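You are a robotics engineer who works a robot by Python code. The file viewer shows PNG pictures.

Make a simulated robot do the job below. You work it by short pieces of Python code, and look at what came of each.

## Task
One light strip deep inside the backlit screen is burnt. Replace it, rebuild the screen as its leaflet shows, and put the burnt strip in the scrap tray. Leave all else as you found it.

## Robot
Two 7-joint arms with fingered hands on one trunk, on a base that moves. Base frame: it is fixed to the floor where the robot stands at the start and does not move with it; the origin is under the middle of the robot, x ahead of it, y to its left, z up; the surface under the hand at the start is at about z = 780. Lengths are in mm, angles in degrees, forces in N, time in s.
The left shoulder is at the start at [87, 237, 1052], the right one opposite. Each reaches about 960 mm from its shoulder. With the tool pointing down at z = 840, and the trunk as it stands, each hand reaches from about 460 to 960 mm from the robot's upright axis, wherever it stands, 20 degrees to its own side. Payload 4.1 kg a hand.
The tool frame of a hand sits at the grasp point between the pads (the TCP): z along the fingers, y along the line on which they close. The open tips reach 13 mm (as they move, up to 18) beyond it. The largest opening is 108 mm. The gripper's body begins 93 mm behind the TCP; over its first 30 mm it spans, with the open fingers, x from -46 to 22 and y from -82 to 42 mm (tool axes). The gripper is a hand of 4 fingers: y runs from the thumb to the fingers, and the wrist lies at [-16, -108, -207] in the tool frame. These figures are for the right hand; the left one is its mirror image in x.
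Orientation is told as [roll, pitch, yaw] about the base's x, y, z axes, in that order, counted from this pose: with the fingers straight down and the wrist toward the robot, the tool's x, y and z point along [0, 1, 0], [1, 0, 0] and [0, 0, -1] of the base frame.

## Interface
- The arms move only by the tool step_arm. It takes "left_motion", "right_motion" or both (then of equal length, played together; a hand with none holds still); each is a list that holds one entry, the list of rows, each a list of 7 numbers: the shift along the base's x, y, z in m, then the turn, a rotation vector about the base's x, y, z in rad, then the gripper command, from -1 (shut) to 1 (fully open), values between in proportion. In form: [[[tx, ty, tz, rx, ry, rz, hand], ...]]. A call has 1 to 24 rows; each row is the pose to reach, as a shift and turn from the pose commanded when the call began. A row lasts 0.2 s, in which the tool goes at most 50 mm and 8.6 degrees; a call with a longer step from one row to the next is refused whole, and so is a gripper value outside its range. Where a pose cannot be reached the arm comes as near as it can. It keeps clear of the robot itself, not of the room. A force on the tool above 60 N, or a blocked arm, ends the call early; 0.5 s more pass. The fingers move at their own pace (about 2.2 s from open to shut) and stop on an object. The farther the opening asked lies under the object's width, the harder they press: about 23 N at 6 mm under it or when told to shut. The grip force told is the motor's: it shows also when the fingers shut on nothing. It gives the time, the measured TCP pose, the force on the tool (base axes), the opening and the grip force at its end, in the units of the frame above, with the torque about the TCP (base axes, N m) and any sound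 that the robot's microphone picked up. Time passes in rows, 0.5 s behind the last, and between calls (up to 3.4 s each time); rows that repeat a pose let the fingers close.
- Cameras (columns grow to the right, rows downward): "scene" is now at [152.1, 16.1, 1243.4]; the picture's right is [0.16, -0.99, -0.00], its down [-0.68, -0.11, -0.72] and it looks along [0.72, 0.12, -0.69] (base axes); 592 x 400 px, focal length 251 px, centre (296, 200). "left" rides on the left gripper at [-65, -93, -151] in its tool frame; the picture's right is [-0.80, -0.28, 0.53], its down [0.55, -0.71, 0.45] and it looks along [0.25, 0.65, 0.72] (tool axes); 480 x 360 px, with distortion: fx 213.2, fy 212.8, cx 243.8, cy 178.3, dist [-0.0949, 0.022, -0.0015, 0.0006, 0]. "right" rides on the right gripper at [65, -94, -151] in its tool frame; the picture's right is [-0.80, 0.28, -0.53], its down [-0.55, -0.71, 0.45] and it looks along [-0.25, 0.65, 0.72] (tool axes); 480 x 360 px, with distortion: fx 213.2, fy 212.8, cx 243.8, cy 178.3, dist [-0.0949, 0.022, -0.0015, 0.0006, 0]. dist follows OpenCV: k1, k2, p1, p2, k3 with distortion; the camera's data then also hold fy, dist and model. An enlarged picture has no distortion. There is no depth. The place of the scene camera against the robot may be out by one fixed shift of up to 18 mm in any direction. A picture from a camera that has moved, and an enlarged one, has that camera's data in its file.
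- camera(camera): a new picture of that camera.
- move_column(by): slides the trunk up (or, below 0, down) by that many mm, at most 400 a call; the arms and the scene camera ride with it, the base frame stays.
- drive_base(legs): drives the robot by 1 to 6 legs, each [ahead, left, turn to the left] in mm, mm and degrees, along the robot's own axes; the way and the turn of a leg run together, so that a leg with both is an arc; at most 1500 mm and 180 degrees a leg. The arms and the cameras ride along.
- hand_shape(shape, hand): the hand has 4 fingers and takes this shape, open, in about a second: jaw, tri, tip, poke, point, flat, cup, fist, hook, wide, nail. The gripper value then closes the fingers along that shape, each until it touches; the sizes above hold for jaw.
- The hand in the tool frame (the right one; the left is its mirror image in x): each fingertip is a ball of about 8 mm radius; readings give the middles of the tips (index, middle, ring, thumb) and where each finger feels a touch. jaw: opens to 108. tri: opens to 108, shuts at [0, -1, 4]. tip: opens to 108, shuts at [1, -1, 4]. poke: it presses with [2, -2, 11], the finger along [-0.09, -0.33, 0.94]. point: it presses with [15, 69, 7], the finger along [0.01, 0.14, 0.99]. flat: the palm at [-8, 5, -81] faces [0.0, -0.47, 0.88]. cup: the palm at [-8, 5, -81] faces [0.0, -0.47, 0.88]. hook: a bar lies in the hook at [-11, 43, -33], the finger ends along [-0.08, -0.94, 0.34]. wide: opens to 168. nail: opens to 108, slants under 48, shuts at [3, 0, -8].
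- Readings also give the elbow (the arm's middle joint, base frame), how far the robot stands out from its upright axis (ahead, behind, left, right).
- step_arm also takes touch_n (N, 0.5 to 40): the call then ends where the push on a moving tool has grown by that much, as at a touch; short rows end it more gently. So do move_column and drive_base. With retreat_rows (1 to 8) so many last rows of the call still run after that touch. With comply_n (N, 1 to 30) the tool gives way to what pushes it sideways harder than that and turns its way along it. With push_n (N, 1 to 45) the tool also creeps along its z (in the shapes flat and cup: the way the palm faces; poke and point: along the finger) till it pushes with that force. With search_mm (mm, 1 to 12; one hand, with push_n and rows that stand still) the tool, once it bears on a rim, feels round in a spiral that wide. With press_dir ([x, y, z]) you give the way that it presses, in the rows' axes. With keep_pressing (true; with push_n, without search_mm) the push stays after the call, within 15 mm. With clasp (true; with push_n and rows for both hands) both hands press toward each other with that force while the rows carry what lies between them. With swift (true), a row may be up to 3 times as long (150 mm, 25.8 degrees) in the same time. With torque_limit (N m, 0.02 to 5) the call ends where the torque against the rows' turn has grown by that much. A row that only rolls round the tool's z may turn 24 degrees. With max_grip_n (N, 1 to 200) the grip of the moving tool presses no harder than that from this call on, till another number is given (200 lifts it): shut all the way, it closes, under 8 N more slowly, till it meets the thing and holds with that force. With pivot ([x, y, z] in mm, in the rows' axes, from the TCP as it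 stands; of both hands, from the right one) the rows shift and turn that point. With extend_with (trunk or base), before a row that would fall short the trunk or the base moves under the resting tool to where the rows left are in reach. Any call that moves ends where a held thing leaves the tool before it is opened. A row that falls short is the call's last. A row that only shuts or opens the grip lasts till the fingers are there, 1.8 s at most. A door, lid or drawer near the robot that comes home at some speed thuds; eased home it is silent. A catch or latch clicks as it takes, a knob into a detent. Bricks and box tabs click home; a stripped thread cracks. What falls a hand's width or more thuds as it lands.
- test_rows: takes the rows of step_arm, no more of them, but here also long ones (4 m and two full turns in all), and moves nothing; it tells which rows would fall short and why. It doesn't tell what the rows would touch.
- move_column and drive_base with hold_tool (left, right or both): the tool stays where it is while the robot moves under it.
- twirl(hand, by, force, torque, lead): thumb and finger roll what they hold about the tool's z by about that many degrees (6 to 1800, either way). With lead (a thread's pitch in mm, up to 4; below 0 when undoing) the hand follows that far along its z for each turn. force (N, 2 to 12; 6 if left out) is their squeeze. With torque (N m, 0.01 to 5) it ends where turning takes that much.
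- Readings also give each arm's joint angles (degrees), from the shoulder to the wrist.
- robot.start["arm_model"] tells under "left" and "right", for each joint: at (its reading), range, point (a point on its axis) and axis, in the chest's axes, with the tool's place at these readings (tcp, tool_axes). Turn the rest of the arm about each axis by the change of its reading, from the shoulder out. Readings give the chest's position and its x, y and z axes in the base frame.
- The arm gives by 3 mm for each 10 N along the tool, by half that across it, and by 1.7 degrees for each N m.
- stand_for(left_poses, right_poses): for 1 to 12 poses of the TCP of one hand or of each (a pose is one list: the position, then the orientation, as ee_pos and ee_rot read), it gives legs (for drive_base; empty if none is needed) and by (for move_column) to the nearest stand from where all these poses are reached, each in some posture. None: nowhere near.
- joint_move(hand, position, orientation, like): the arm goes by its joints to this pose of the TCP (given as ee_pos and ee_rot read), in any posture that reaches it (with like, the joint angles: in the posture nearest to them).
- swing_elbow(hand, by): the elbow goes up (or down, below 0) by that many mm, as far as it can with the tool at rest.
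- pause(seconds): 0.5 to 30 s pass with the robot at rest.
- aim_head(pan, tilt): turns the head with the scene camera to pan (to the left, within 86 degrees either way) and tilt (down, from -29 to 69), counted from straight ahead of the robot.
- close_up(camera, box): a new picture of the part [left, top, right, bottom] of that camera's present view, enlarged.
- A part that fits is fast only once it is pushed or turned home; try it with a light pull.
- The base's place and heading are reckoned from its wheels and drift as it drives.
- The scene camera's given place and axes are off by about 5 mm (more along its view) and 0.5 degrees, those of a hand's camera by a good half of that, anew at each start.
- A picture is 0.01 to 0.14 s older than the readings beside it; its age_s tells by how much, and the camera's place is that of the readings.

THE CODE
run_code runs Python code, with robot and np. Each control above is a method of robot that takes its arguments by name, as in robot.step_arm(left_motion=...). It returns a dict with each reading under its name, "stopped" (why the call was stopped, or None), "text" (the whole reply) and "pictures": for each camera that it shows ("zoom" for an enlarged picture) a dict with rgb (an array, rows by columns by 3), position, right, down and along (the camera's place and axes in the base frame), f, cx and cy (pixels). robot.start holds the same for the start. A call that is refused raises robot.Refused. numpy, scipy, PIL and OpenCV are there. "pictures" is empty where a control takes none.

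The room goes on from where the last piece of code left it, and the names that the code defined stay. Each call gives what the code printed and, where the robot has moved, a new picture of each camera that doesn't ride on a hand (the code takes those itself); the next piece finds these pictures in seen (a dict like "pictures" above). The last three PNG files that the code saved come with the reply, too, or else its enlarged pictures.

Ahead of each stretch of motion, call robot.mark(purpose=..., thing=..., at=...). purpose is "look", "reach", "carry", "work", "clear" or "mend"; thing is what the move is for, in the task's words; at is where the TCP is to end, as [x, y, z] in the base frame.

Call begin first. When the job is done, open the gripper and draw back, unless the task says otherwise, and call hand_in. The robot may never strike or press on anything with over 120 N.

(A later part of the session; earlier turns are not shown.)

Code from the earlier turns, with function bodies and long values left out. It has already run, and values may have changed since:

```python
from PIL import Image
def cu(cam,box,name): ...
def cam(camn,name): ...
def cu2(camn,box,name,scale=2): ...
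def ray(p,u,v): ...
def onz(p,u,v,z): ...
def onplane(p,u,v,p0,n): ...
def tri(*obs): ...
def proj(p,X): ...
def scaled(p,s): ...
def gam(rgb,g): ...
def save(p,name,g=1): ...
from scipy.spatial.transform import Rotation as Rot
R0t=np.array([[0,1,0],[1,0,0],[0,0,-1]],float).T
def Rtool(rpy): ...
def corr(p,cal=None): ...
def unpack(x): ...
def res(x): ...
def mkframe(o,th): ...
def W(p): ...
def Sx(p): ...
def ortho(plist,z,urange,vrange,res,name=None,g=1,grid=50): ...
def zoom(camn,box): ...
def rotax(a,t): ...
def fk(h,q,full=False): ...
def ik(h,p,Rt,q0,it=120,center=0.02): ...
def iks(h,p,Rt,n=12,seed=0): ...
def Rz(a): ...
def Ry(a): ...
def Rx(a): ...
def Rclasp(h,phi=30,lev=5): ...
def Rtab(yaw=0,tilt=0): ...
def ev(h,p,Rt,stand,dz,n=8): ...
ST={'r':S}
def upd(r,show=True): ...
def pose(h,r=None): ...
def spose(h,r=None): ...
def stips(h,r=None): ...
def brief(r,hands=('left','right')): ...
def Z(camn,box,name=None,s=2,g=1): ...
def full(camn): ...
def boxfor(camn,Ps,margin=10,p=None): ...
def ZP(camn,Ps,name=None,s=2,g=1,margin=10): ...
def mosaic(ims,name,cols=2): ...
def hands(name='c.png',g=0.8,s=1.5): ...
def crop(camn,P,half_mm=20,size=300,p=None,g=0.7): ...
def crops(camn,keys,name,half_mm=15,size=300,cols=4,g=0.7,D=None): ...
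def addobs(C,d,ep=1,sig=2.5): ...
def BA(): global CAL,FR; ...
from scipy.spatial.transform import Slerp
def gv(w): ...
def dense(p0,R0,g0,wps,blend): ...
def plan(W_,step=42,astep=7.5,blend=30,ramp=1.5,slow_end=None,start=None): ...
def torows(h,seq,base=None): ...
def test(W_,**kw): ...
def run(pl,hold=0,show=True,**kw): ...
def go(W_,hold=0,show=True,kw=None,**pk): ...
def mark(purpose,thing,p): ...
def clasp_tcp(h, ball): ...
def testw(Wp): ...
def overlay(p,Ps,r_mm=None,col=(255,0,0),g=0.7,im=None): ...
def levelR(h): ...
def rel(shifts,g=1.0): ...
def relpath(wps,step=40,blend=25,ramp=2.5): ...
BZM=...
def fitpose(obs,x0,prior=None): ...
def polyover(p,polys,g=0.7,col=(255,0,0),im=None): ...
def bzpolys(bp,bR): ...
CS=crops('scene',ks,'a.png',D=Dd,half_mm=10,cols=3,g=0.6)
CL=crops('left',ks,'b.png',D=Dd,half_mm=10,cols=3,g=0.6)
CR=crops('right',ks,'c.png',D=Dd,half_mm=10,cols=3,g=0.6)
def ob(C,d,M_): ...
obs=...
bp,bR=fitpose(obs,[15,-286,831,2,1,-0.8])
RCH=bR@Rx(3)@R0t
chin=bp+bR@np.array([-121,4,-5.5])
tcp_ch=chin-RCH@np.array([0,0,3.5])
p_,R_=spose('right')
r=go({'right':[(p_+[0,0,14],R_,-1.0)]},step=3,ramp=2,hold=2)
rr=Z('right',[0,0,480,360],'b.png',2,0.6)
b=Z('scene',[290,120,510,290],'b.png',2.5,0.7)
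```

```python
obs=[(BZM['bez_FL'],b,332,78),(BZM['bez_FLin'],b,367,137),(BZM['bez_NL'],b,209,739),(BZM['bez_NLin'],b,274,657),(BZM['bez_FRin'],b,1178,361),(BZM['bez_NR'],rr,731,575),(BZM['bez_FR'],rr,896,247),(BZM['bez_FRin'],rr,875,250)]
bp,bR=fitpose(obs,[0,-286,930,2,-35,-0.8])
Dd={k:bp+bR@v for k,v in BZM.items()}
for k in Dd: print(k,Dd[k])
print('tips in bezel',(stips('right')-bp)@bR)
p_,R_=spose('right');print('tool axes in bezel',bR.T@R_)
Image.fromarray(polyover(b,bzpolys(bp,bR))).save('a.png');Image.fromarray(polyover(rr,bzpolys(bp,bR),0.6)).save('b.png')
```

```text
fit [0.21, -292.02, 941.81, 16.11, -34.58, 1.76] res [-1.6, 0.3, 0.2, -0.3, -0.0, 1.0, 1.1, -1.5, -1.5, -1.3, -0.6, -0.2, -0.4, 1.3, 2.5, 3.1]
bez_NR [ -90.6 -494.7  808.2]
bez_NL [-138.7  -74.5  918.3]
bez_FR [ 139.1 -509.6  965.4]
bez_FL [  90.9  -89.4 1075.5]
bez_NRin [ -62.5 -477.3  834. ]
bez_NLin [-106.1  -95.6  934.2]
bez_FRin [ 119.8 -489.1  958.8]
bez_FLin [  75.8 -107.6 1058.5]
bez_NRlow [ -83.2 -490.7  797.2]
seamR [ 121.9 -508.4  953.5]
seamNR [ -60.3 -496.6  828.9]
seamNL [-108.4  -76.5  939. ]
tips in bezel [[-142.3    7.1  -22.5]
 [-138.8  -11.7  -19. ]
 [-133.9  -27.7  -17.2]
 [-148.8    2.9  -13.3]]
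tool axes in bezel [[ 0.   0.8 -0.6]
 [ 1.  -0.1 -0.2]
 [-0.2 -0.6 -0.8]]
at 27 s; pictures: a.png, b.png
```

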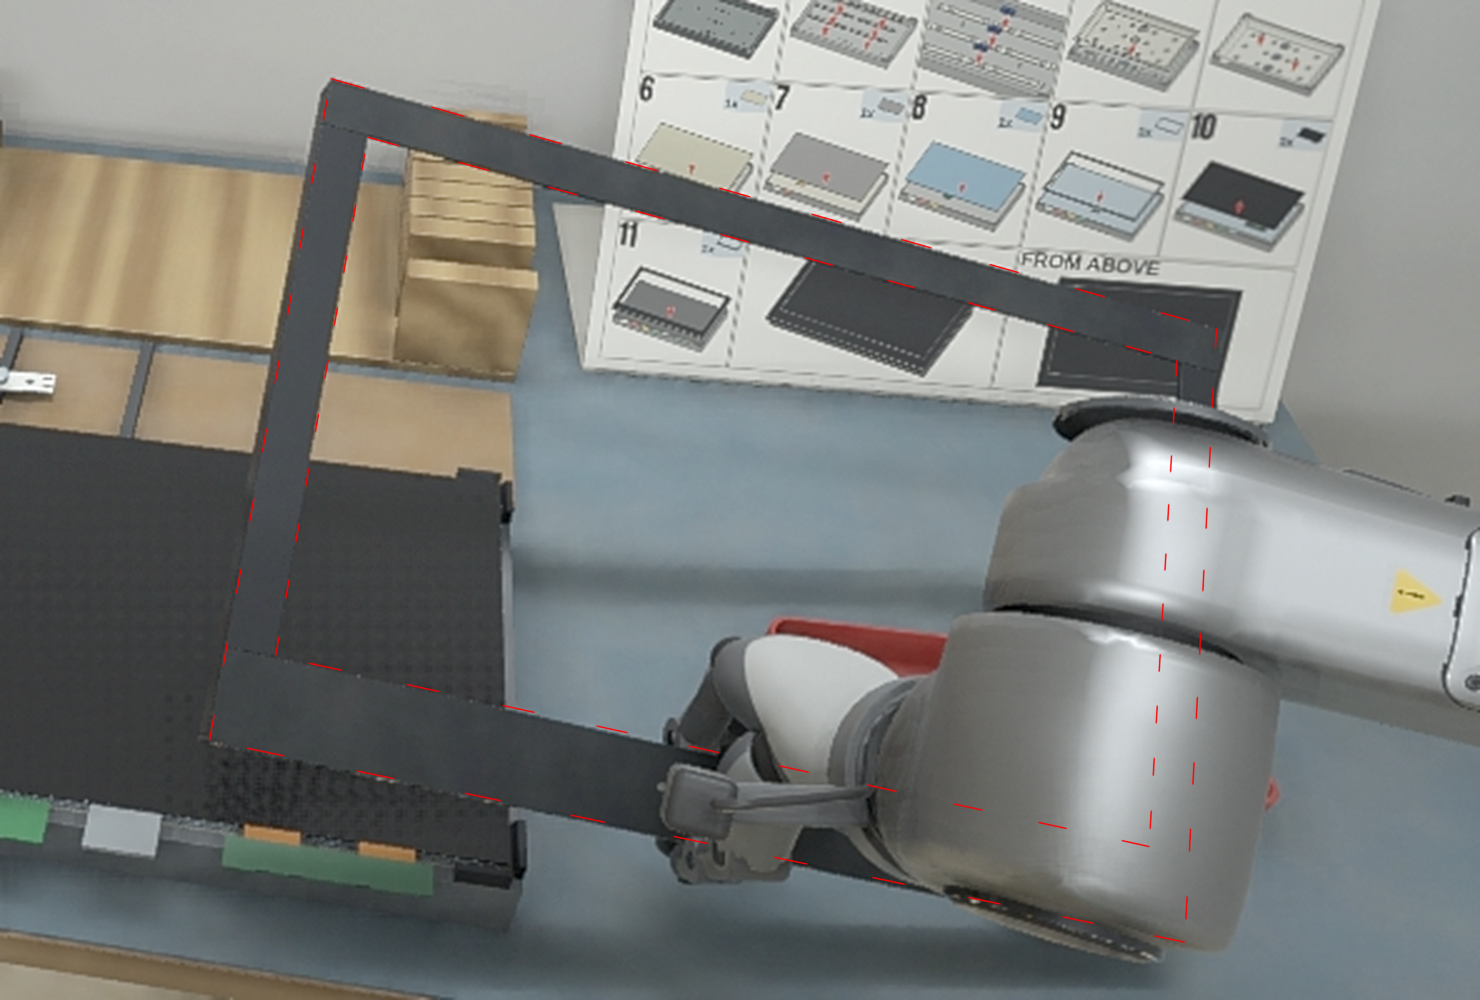

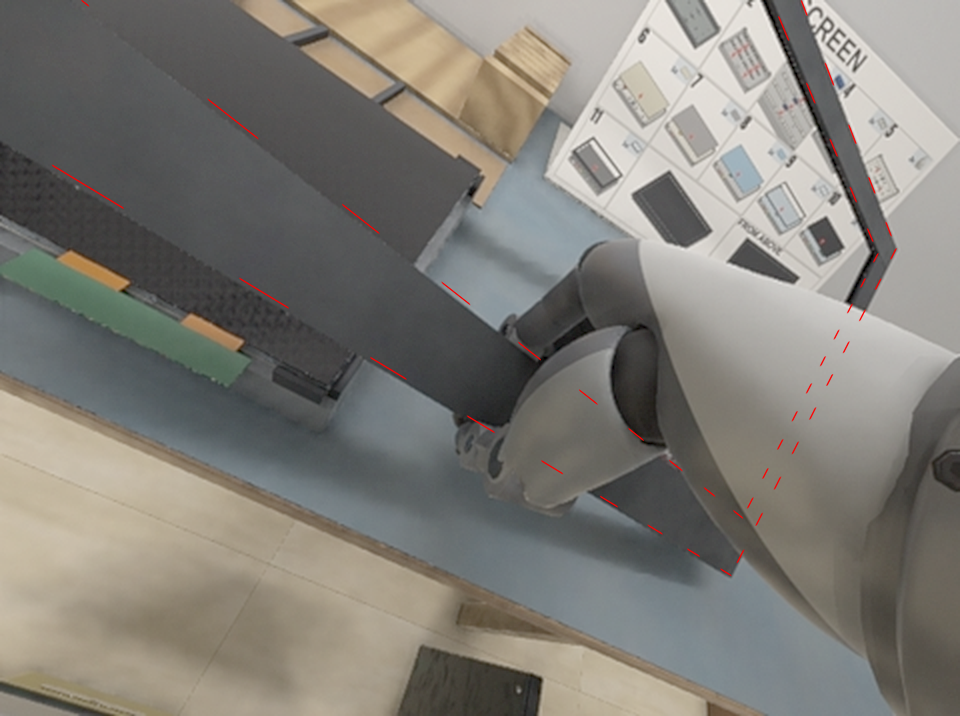

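```python
def grasp_of(h,op,oR):
    p,R=spose(h);return (oR.T@(p-op),oR.T@R)
def tcp_for(Gp,op,oR): return np.array(op,float)+oR@Gp[0],oR@Gp[1]
Gb=grasp_of('right',bp,bR)
w1=tcp_for(Gb,[10,-360,915],Rx(5)@Ry(-14));w2=tcp_for(Gb,[18,-475,862],np.eye(3));w3=tcp_for(Gb,[18,-475,822],Ry(2))
Wp={'right':[(*w1,-1),(*w2,-1),(*w3,-1)]}
pl=plan(Wp,step=22,astep=3.5,ramp=3,blend=20)
for p,R,g in pl['right']:
    oR=R@Gb[1].T;op=p-oR@Gb[0]
    cs=np.array([op+oR@np.array([su*139.5,sv*218.5,-13.6]) for su in(-1,1) for sv in(-1,1)])
    print(p,cs[:,1],cs[:,2])
r=test(Wp,step=22,astep=3.5,ramp=3,blend=20)
```

```text
[-109.9 -281.8  847.9] [-493.6  -72.7 -507.9  -87.1] [ 798.8  907.1  953.7 1062. ]
[-111.2 -287.5  849.2] [-500.   -77.5 -513.1  -90.6] [ 802.3  905.9  951.1 1054.7]
[-113.2 -296.7  851.2] [-510.3  -85.4 -521.5  -96.6] [ 808.2  903.9  946.8 1042.5]
[-115.5 -307.5  853.6] [-522.3  -94.8 -531.7 -104.1] [ 815.4  901.3  941.5 1027.4]
[-117.9 -318.3  856. ] [-534.2 -104.3 -542.2 -112.2] [ 822.7  898.5  936.  1011.8]
[-120.3 -329.1  858.4] [-546.  -114.1 -552.8 -120.9] [830.3 895.4 930.4 995.6]
[-122.6 -340.   860.7] [-557.5 -124.  -563.7 -130.1] [837.9 892.1 924.6 978.8]
[-124.4 -350.9  862.1] [-569.  -134.1 -574.9 -140. ] [844.8 887.7 917.8 960.6]
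[-125.9 -367.8  861.9] [-586.2 -150.6 -591.2 -155.6] [848.9 883.  909.2 943.3]
[-126.  -388.7  858.9] [-607.3 -171.2 -611.  -174.8] [849.  876.4 897.7 925.1]
[-126.1 -409.6  855.6] [-628.3 -191.8 -630.8 -194.3] [848.9 869.6 885.8 906.6]
[-126.2 -430.5  852.3] [-649.3 -212.5 -650.8 -214. ] [848.7 862.8 873.9 888. ]
[-126.2 -451.4  849. ] [-670.2 -233.3 -670.9 -233.9] [848.6 856.  861.9 869.3]
[-126.3 -470.2  841.2] [-689. -252. -689. -252.] [844.3 844.3 844.  844. ]
[-126.6 -474.7  824.9] [-693.5 -256.5 -693.5 -256.5] [827.8 827.8 822.1 822.1]
[-126.7 -474.7  814.2] [-693.5 -256.5 -693.5 -256.5] [817.2 817.2 808.5 808.5]
[-126.8 -474.7  810.4] [-693.5 -256.5 -693.5 -256.5] [813.3 813.3 803.5 803.5]
17 rows: every row is in reach
right fingertips at the last pose, as now bent (base frame): [[647.0, -392.0, 805.0], [655.0, -408.0, 808.0], [665.0, -422.0, 810.0], [641.0, -398.0, 813.0]]
at 27 s; pictures: scene
```

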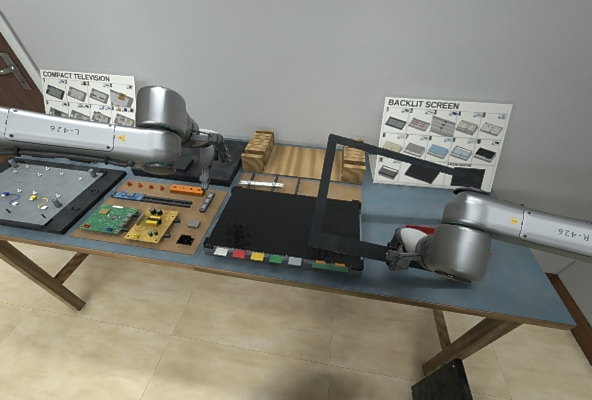

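```python
w3=tcp_for(Gb,[18,-475,835],Ry(0))
mark("mend","bezel of the screen",w3[0])
r=go({'right':[(*w1,-1),(*w2,-1),(*w3,-1)]},step=20,astep=3.2,ramp=3,blend=20)
def obj_from(h,Gp):
    p,R=spose(h);oR=R@Gp[1].T;return p-oR@Gp[0],oR
bp,bR=obj_from('right',Gb)
b=Z('scene',[340,170,560,320],None,2.3);rr=Z('right',[0,0,480,360],None,2)
Image.fromarray(polyover(b,bzpolys(bp,bR))).save('a.png');Image.fromarray(polyover(rr,bzpolys(bp,bR),0.6)).save('b.png')
print(stips('right'))
```

```text
t 31.7 stopped: None
  right S [-124.8 -475.2  817.7] F [-1.3 -0.8 -0.8] T [0.04, 0.12, 0.02] open 7.3 grip 23.0 q [58, 70, -72, 97, -108, 78, -138]
   right_touch [[11.7, 19.3, -39.0], [-10.3, -0.2, -5.2], [-27.5, 4.0, -6.3], [2.7, -7.8, -15.8]]
   right joints allow a turn about the tool's z of [150.0, -20.0]
   err right [ 1.5 -0.5 -0.6] [-0.11, -0.22, 0.02]
[[-122.8 -468.4  811.8]
 [-123.3 -486.6  818.4]
 [-115.3 -502.2  820.3]
 [-128.5 -473.   819.8]]
at 32 s; pictures: scene, a.png, b.png
```

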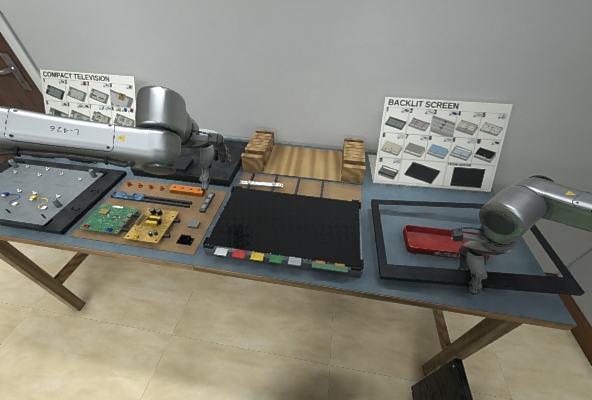

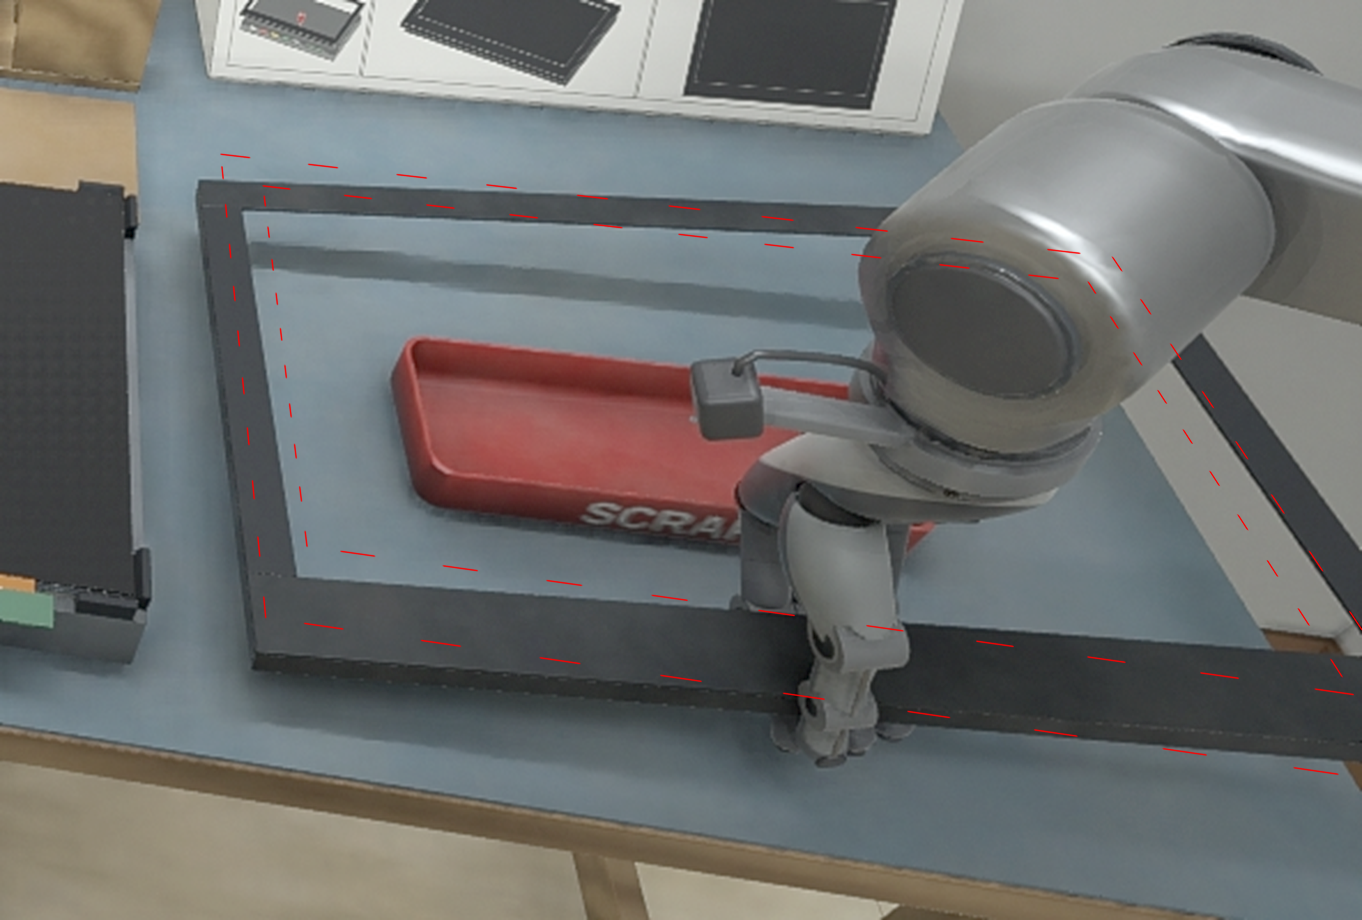

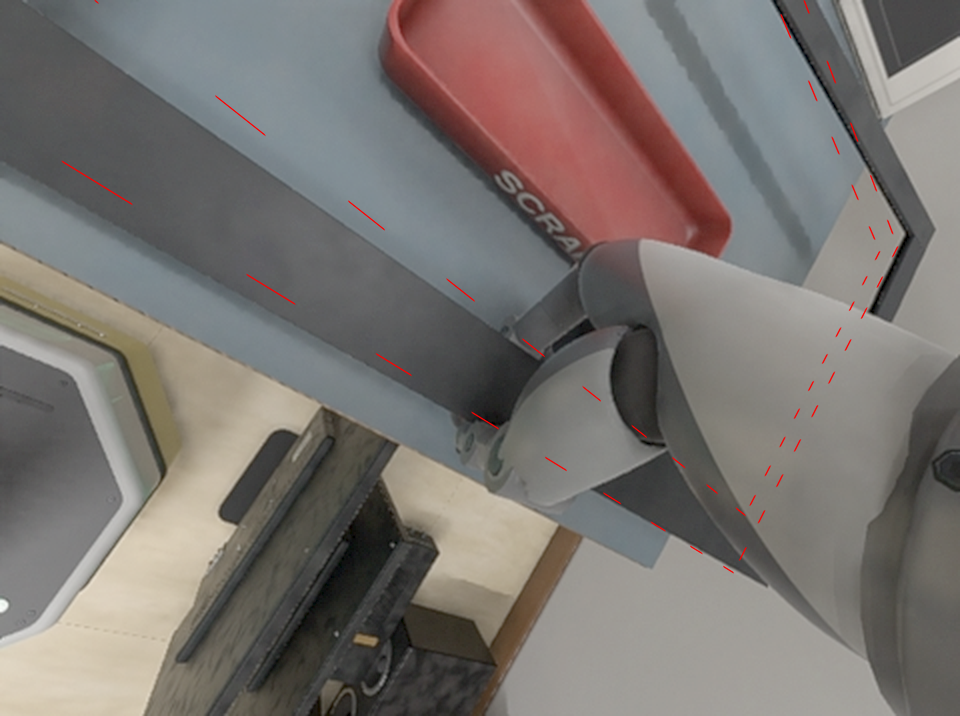

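```python
obs=[(BZM['bez_FL'],b,199,180),(BZM['bez_FLin'],b,243,210),(BZM['bez_NL'],b,255,651),(BZM['bez_NLin'],b,297,577),(BZM['bez_NR'],rr,768,587),(BZM['bez_FR'],rr,935,231),(BZM['bez_FRin'],rr,908,236)]
bp,bR=fitpose(obs,[18,-475,835,0,0,0])
Dd={k:bp+bR@v for k,v in BZM.items()}
for k in Dd: print(k,Dd[k])
print('tips in bezel',(stips('right')-bp)@bR)
Gb=grasp_of('right',bp,bR);print(Gb)
```

```text
fit [17.07, -469.82, 838.38, -4.42, 0.02, 1.57] res [-0.1, 1.2, -0.9, 0.4, 1.7, -0.1, -0.8, -1.4, -1.7, 0.3, -2.4, -0.4, 3.8, 0.5]
bez_NR [-116.2 -691.4  855.5]
bez_NL [-128.2 -255.8  821.7]
bez_FR [ 162.4 -683.8  855.1]
bez_FL [ 150.4 -248.2  821.4]
bez_NRin [ -80.1 -670.3  853.9]
bez_NLin [ -90.7 -274.7  823.3]
bez_FRin [ 141.1 -664.3  853.5]
bez_FLin [ 129.9 -268.8  823. ]
bez_NRlow [-116.6 -692.2  841.6]
seamR [ 141.4 -684.3  855.1]
seamNR [ -79.5 -690.4  855.4]
seamNL [ -91.5 -254.9  821.7]
tips in bezel [[-139.8    7.3  -26.2]
 [-140.7  -11.3  -21.1]
 [-133.2  -27.2  -20.4]
 [-145.6    2.3  -18.7]]
(array([-141.9,    0.1,  -20.9]), array([[ 0. ,  0.8, -0.6],
       [ 1. , -0.1, -0.1],
       [-0.1, -0.6, -0.8]]))
at 32 s; pictures: none, as the robot has not moved
```

```python
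def tipsat(h,w):
    s=1 if h=='right' else -1;f=w/108.
    return np.array([[9*s,8+53*f,4],[-10*s,8+54*f,4],[-28*s,8+54*f,0],[(1-8*f)*s,-9-52*f,3-f]])
oR=Ry(4.2);p,R=tcp_for(Gb,[18,-474,800],oR)
t=np.array(ST['r']['right_fingertips'])@R.T;p[2]=781.3+8+2.5-t[:,2].min()
print(p,p-oR@Gb[0])
r=go({'right':[(p,R,-1)]},step=6,astep=1.5,ramp=1.5,kw=dict(touch_n=5))
print(stips('right'))
if not r['stopped']:
    mark("clear","bezel of the screen",[-103,-474,850])
    Rb=Ry(8)@Rx(3)@R0t;sl=Slerp([0,1],Rot.from_matrix([R,Rb]));seq=[]
    for s in np.linspace(0,1,13)[1:]:
        w=70*s;Rs=sl(s).as_matrix();t=tipsat('right',w)@Rs.T
        seq.append((np.array([p[0]+(-103-p[0])*s,p[1],781.3+8+2.5-t[:,2].min()]),Rs,gv(w)))
    r=run({'right':seq},hold=1)
    print(stips('right'))
b=Z('scene',[340,170,560,320],'a.png',2.3,0.7);rr=Z('right',[0,0,480,360],'b.png',2,0.6)
```

```text
[-125.1 -473.9  797.3] [  18.  -474.   807.7]
t 33.4 stopped: None
  right S [-125.1 -471.1  798.6] F [ 0.1 -0.1 -0.9] T [-0.0, 0.15, 0.0] open 7.9 grip 23.0 q [55, 68, -72, 91, -103, 77, -143]
   right_touch [[10.6, 20.3, -40.0], [-9.0, 0.0, -4.9], [-27.2, 3.8, -6.7], [1.5, -8.6, -14.7]]
   right joints allow a turn about the tool's z of [140.0, -20.0]
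   err right [-0.1  2.8  1.3] [0.18, 0.11, 0.19]
[[-123.4 -463.9  793.2]
 [-123.7 -481.8  799.6]
 [-116.3 -498.4  798.4]
 [-128.7 -468.9  801.1]]
t 36.5 stopped: None
  right S [-104.4 -474.7  802.2] F [ 0.   0.  -0.4] T [0.01, 0.02, 0.02] open 69.9 grip 0.0 q [44, 82, -65, 108, -122, 45, -128]
   right joints allow a turn about the tool's z of [330.0, -20.0]
   err right [-1.4 -0.9 -0.1] [0.1, 0.3, -0.37]
[[ -63.  -465.4  793. ]
 [ -62.4 -484.9  791.5]
 [ -59.1 -501.8  792.9]
 [-147.2 -479.3  805.4]]
at 37 s; pictures: scene, a.png, b.png
```

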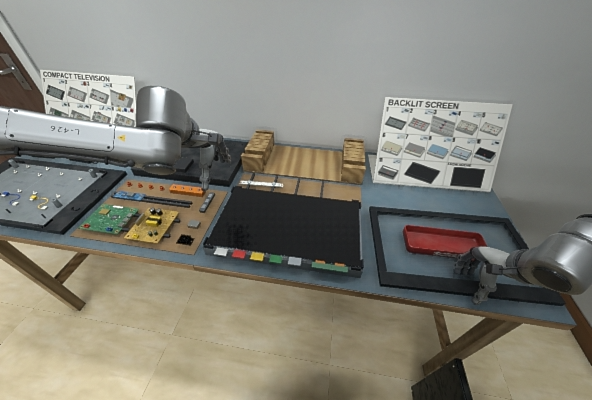

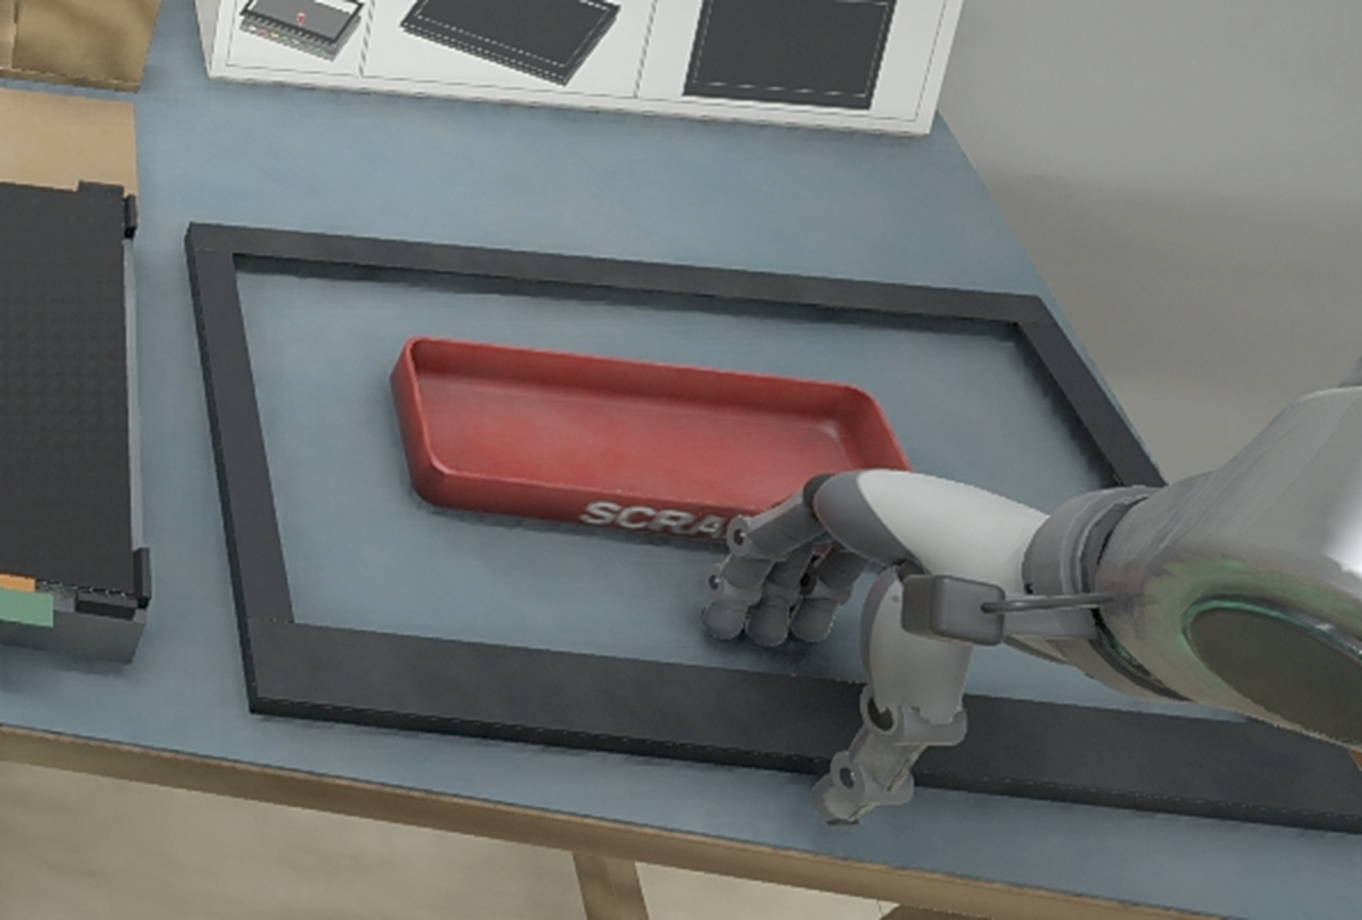

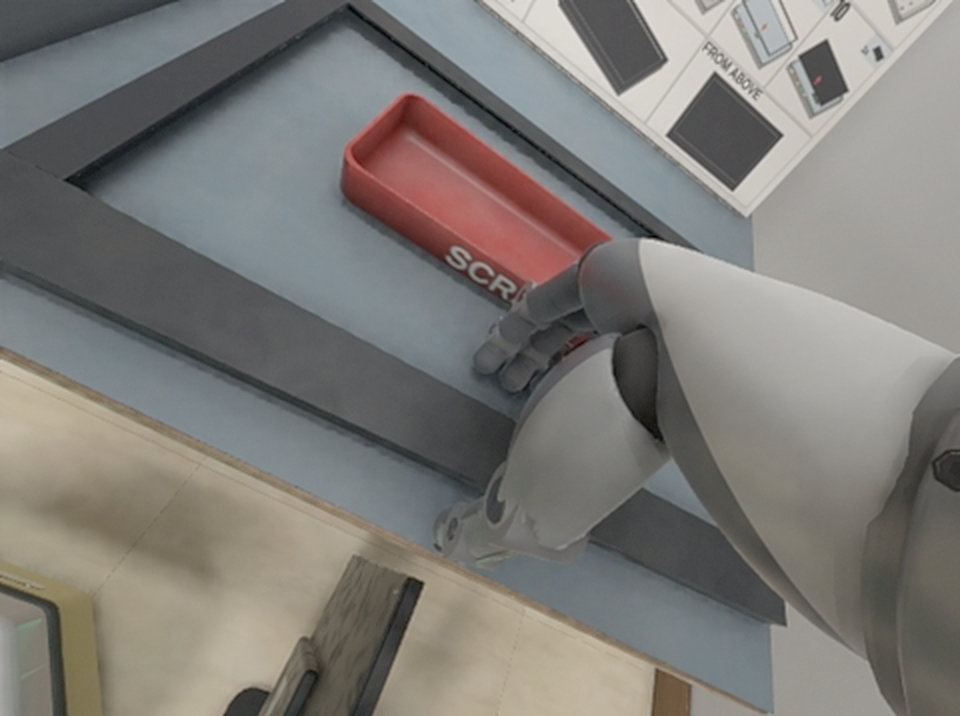

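```python
a=Z('scene',[198,228,262,272],'a.png',2.2,0.7)
b=Z('scene',[305,240,369,284],'b.png',2.2,0.7)
c=Z('left',[315,285,480,360],'c.png',2.6,0.7)
```

```text
at 37 s; pictures: a.png, b.png, c.png
```

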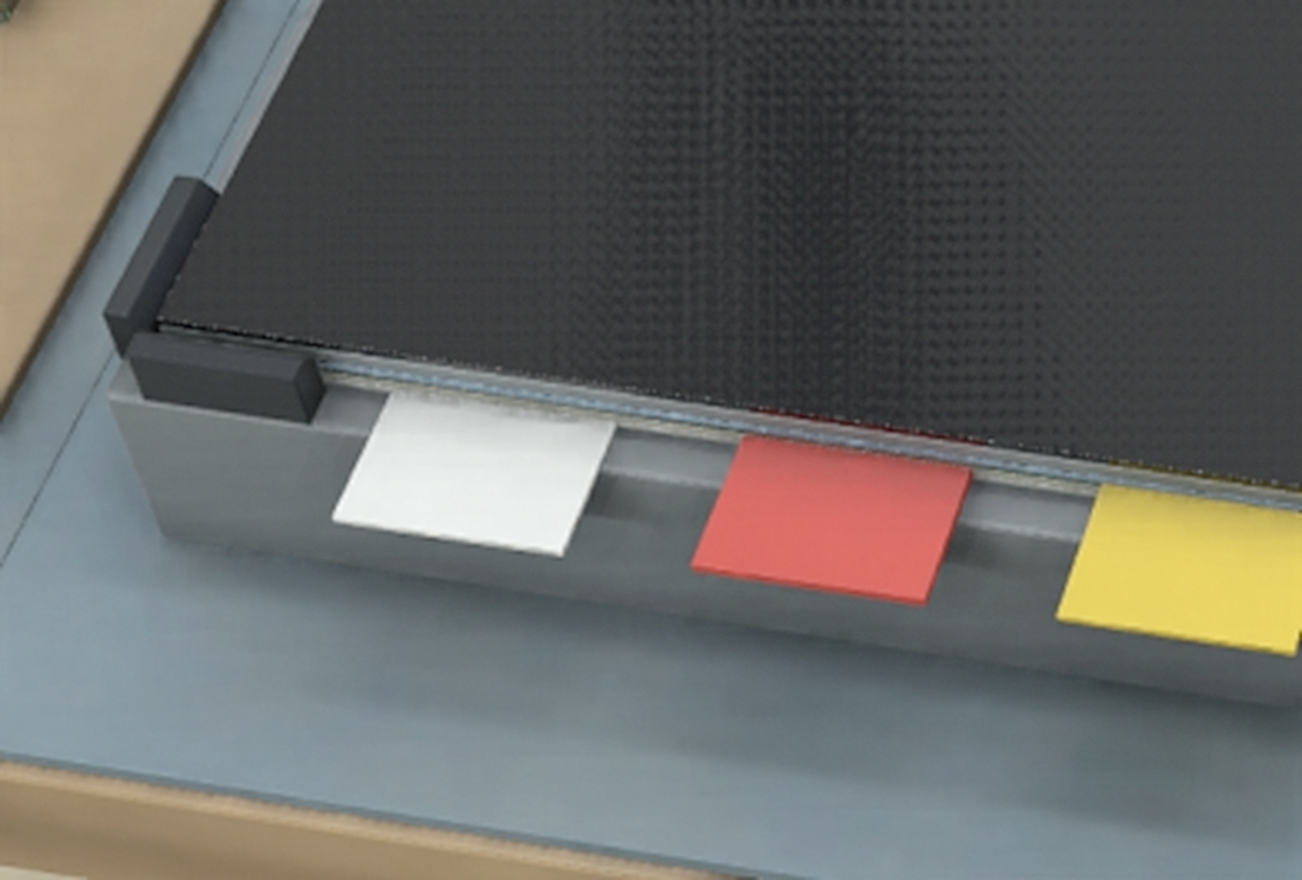

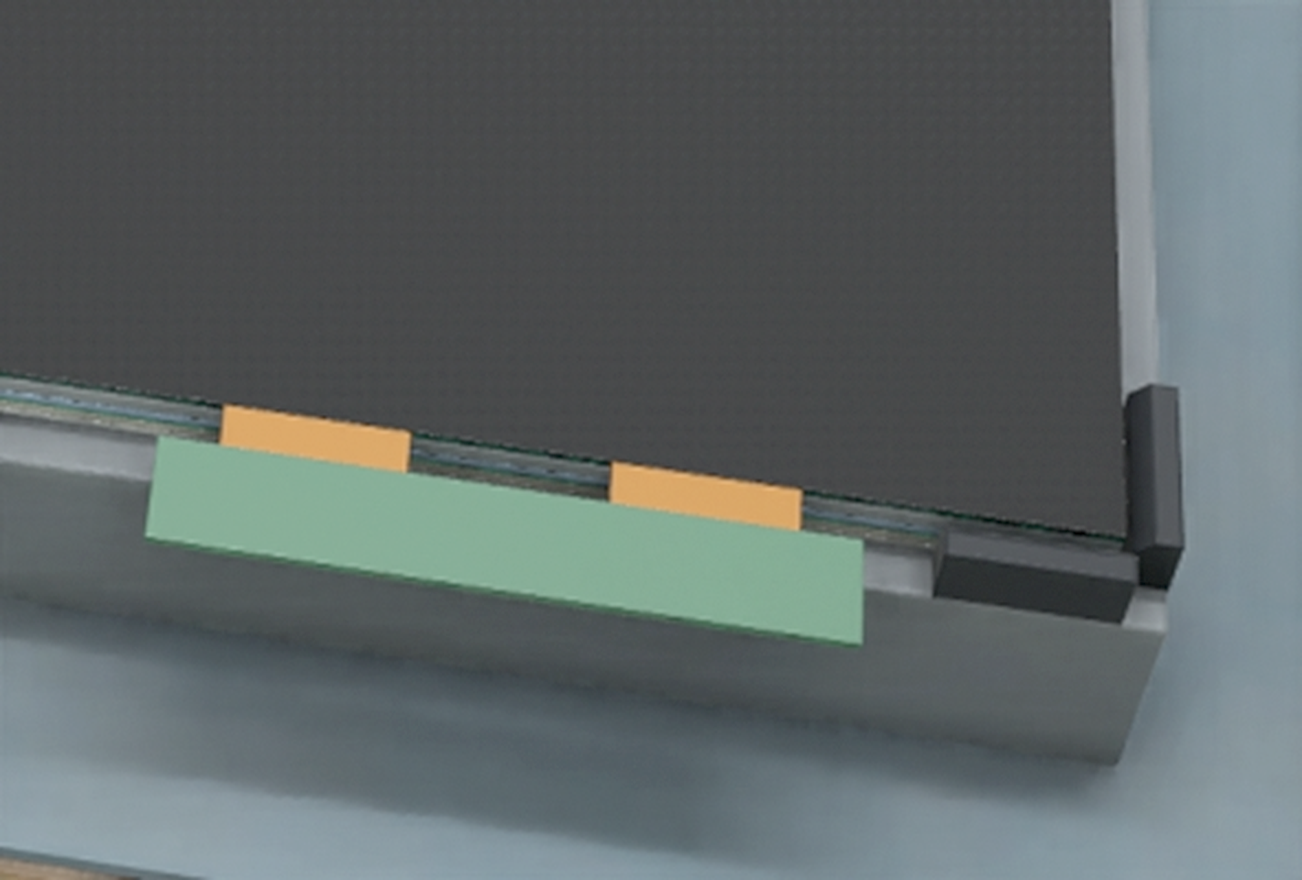

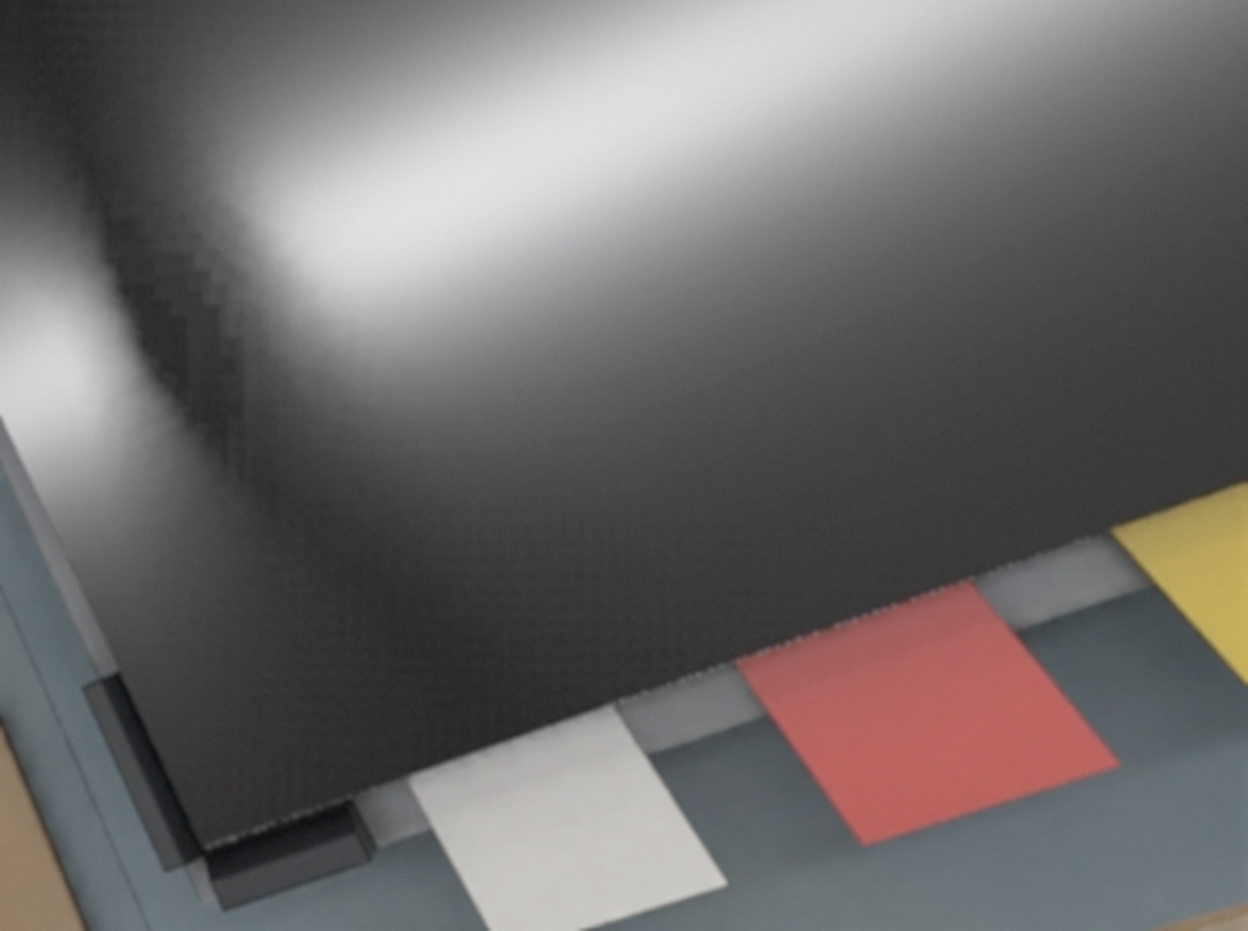

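```python
def T3(*obs):
    X,e=tri(*[(corr(p),u,v) for p,u,v in obs]);return Sx(X),e
def OZ(p,u,v,z): return Sx(onz(corr(p),u,v,z))
for k,o in dict(whiteR=[(a,563,553),(c,728,883)],redL=[(a,692,566),(c,865,845)],redR=[(a,926,599),(c,1119,765)],panelNL=[(a,160,320),(c,203,848)],brF=[(a,294,382),(c,370,858)],brF2=[(a,129,357),(c,225,910)],brS=[(a,177,177),(c,83,686)],brS2=[(a,105,313),(c,167,870)],tray=[(a,109,395),(c,208,904)]).items(): print(k,*T3(*o))
print('tray bottom NL',OZ(a,166,536,781.3),'NR',OZ(b,1117,766,781.3))
for z in (822,824,826): print(z,'panelNR',OZ(b,1126,538,z),'pcb',OZ(b,146,536,z),OZ(b,862,642,z),OZ(b,158,436,z),OZ(b,863,540,z))
d=Z('scene',[255,240,319,284],'a.png',2.2,0.7)
e=Z('scene',[218,172,266,205],'b.png',2.2,0.6)
f=Z('left',[250,160,310,215],'c.png',2.4,0.6)
```

```text
whiteR [-133.2  143.8  815.7] [0.1, 0.1]
redL [-133.3  125.8  817.4] [0.1, 0.1]
redR [-133.1   94.2  817.5] [0.3, 0.3]
panelNL [-112.1  207.5  823.9] [0.3, 0.3]
brF [-118.9  185.1  824.4] [0.0, 0.0]
brF2 [-119.1  208.4  824.8] [0.1, 0.1]
brS [-89.4 214.4 824.9] [0.0, 0.0]
brS2 [-113.   214.2  825.1] [0.0, 0.0]
tray [-119.1  213.4  815. ] [0.1, 0.1]
tray bottom NL [-118.8  213.7  781.3] NR [-118.9 -214.   781.3]
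822 panelNR [-110.9 -207.6  822. ] pcb [-131.7  -84.7  822. ] [-131.5 -174.6  822. ] [-116.9  -84.5  822. ] [-116.9 -174.5  822. ]
824 panelNR [-112.2 -207.2  824. ] pcb [-133.   -84.7  824. ] [-132.7 -174.3  824. ] [-118.2  -84.6  824. ] [-118.2 -174.2  824. ]
826 panelNR [-113.5 -206.8  826. ] pcb [-134.2  -84.7  826. ] [-134. -174.  826.] [-119.5  -84.6  826. ] [-119.5 -173.9  826. ]
at 37 s; pictures: a.png, b.png, c.png
```

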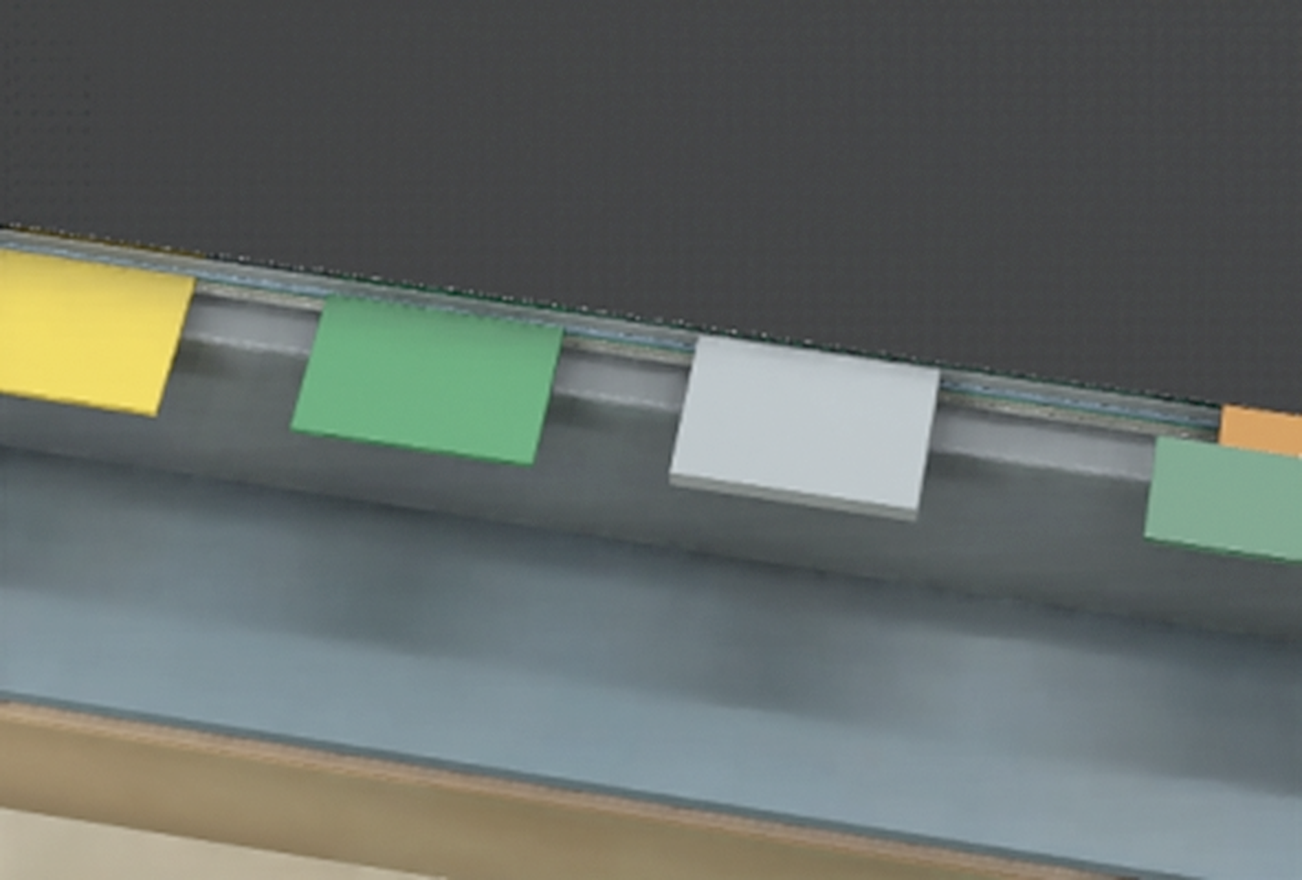

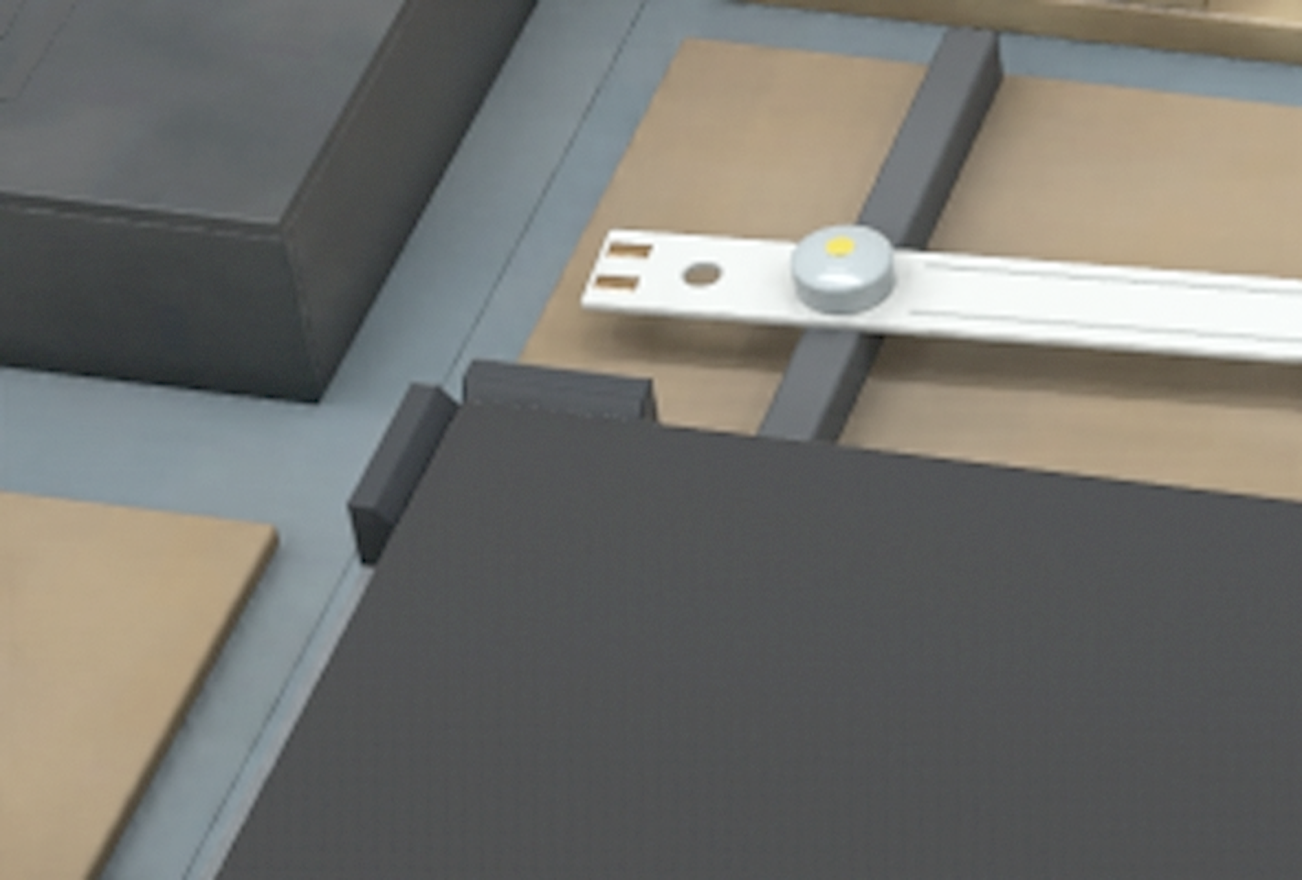

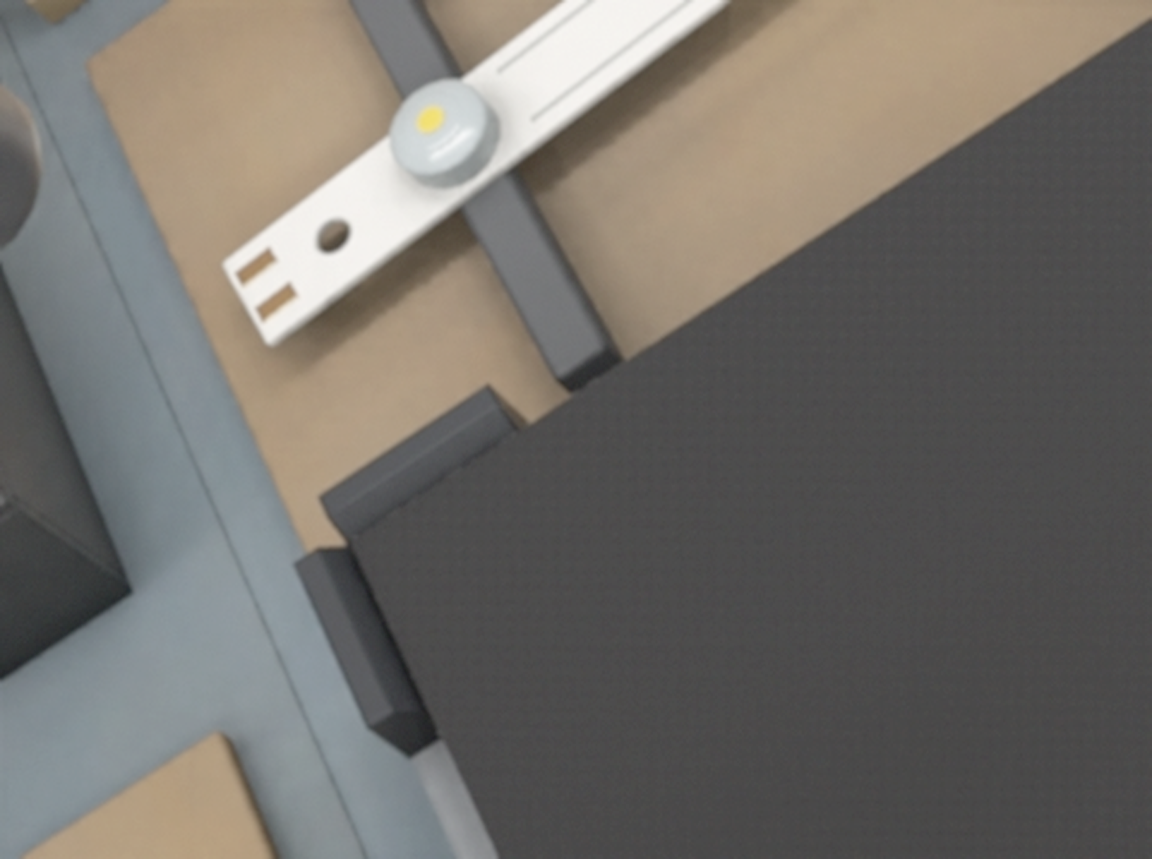

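```python
for z in (818,819,821.5,822): print(z,'yel',OZ(d,157,414,z),'green',OZ(d,292,428,z),OZ(d,533,462,z),'gray',OZ(d,670,472,z),OZ(d,917,508,z))
print('panel FL',*T3((e,462,403),(f,352,538)),'bracket',*T3((e,653,380),(f,488,386)),*T3((e,348,503),(f,368,724)))
def Rp(delta,yaw=0,roll=0): return Rz(yaw)@Rx(roll)@Ry(-(90-delta))@R0t    # tool z points ahead and down by delta
def arc(al,rad,v,piv=(128,822.5)): return np.array([piv[0]-rad*np.cos(np.radians(al)),v,piv[1]+rad*np.sin(np.radians(al))])
pr_,Rr_=spose('right')
Wp={'right':[(pr_+[0,0,60],Rr_,0),([-170,-250,850],Rp(50),0),([-175,-130,825],Rp(28),0),([-127,-130,823],Rp(28),0),(arc(28,252,-130),Rp(28),0),(arc(50,252,-130),Rp(50),0),(arc(78,252,-130),Rp(78),0),(arc(80,252,-130,(299,870)),Rp(80),0),(arc(70,252,-130,(311,789)),Rp(70),0)]}
r=testw(Wp)
for v in (160,110,10,-40):
    r=testw({'left':[(arc(78,252,v),Rp(78),0),(arc(80,252,v,(299,870)),Rp(80),0),(arc(70,252,v,(311,789)),Rp(70),0),([-170,v,830],Rp(28),0),([-127,v,816],Rp(28),0),(arc(28,252,v),Rp(28),0),(arc(78,252,v),Rp(78),0)]})
```

```text
818 yel [-133.1   44.   818. ] green [-132.2   26.2  818. ] [-131.9   -5.5  818. ] gray [-130.3  -23.1  818. ] [-130.2  -55.3  818. ]
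819 yel [-133.7   43.7  819. ] green [-132.8   26.   819. ] [-132.5   -5.6  819. ] gray [-130.9  -23.3  819. ] [-130.8  -55.3  819. ]
821.5 yel [-135.3   43.1  821.5] green [-134.4   25.5  821.5] [-134.    -6.   821.5] gray [-132.5  -23.6  821.5] [-132.3  -55.5  821.5]
822 yel [-135.6   43.   822. ] green [-134.7   25.4  822. ] [-134.3   -6.1  822. ] gray [-132.8  -23.6  822. ] [-132.6  -55.5  822. ]
panel FL [128.4 207.6 823.7] [0.2, 0.2] bracket [134.9 184.9 825.1] [0.4, 0.4] [105.3 214.3 825.6] [0.0, 0.0]
right hand would fall short: row 2, 3, 4, 5, 6, 7, 8 (row 2: joint 5 at its end (1 is at the shoulder); short by 112.0 mm and 23.0 degrees; another posture of the arm reaches the last pose; with extend_with the robot looks for a place from which the rows are in reach)
right fingertips at the last pose, as now bent (base frame): [[912.0, 57.0, 1036.0], [919.0, 39.0, 1036.0], [926.0, 24.0, 1040.0], [840.0, 19.0, 1007.0]]
every row is in reach
left fingertips at the last pose, as now bent (base frame): [[703.0, 277.0, 1076.0], [699.0, 294.0, 1076.0], [694.0, 312.0, 1080.0], [586.0, 255.0, 1053.0]]
every row is in reach
left fingertips at the last pose, as now bent (base frame): [[719.0, 230.0, 1076.0], [714.0, 246.0, 1076.0], [709.0, 265.0, 1080.0], [601.0, 208.0, 1053.0]]
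every row is in reach
left fingertips at the last pose, as now bent (base frame): [[749.0, 135.0, 1076.0], [745.0, 151.0, 1076.0], [740.0, 169.0, 1080.0], [632.0, 113.0, 1053.0]]
every row is in reach
left fingertips at the last pose, as now bent (base frame): [[765.0, 87.0, 1076.0], [760.0, 104.0, 1076.0], [755.0, 122.0, 1080.0], [647.0, 65.0, 1053.0]]
at 37 s; pictures: scene
```

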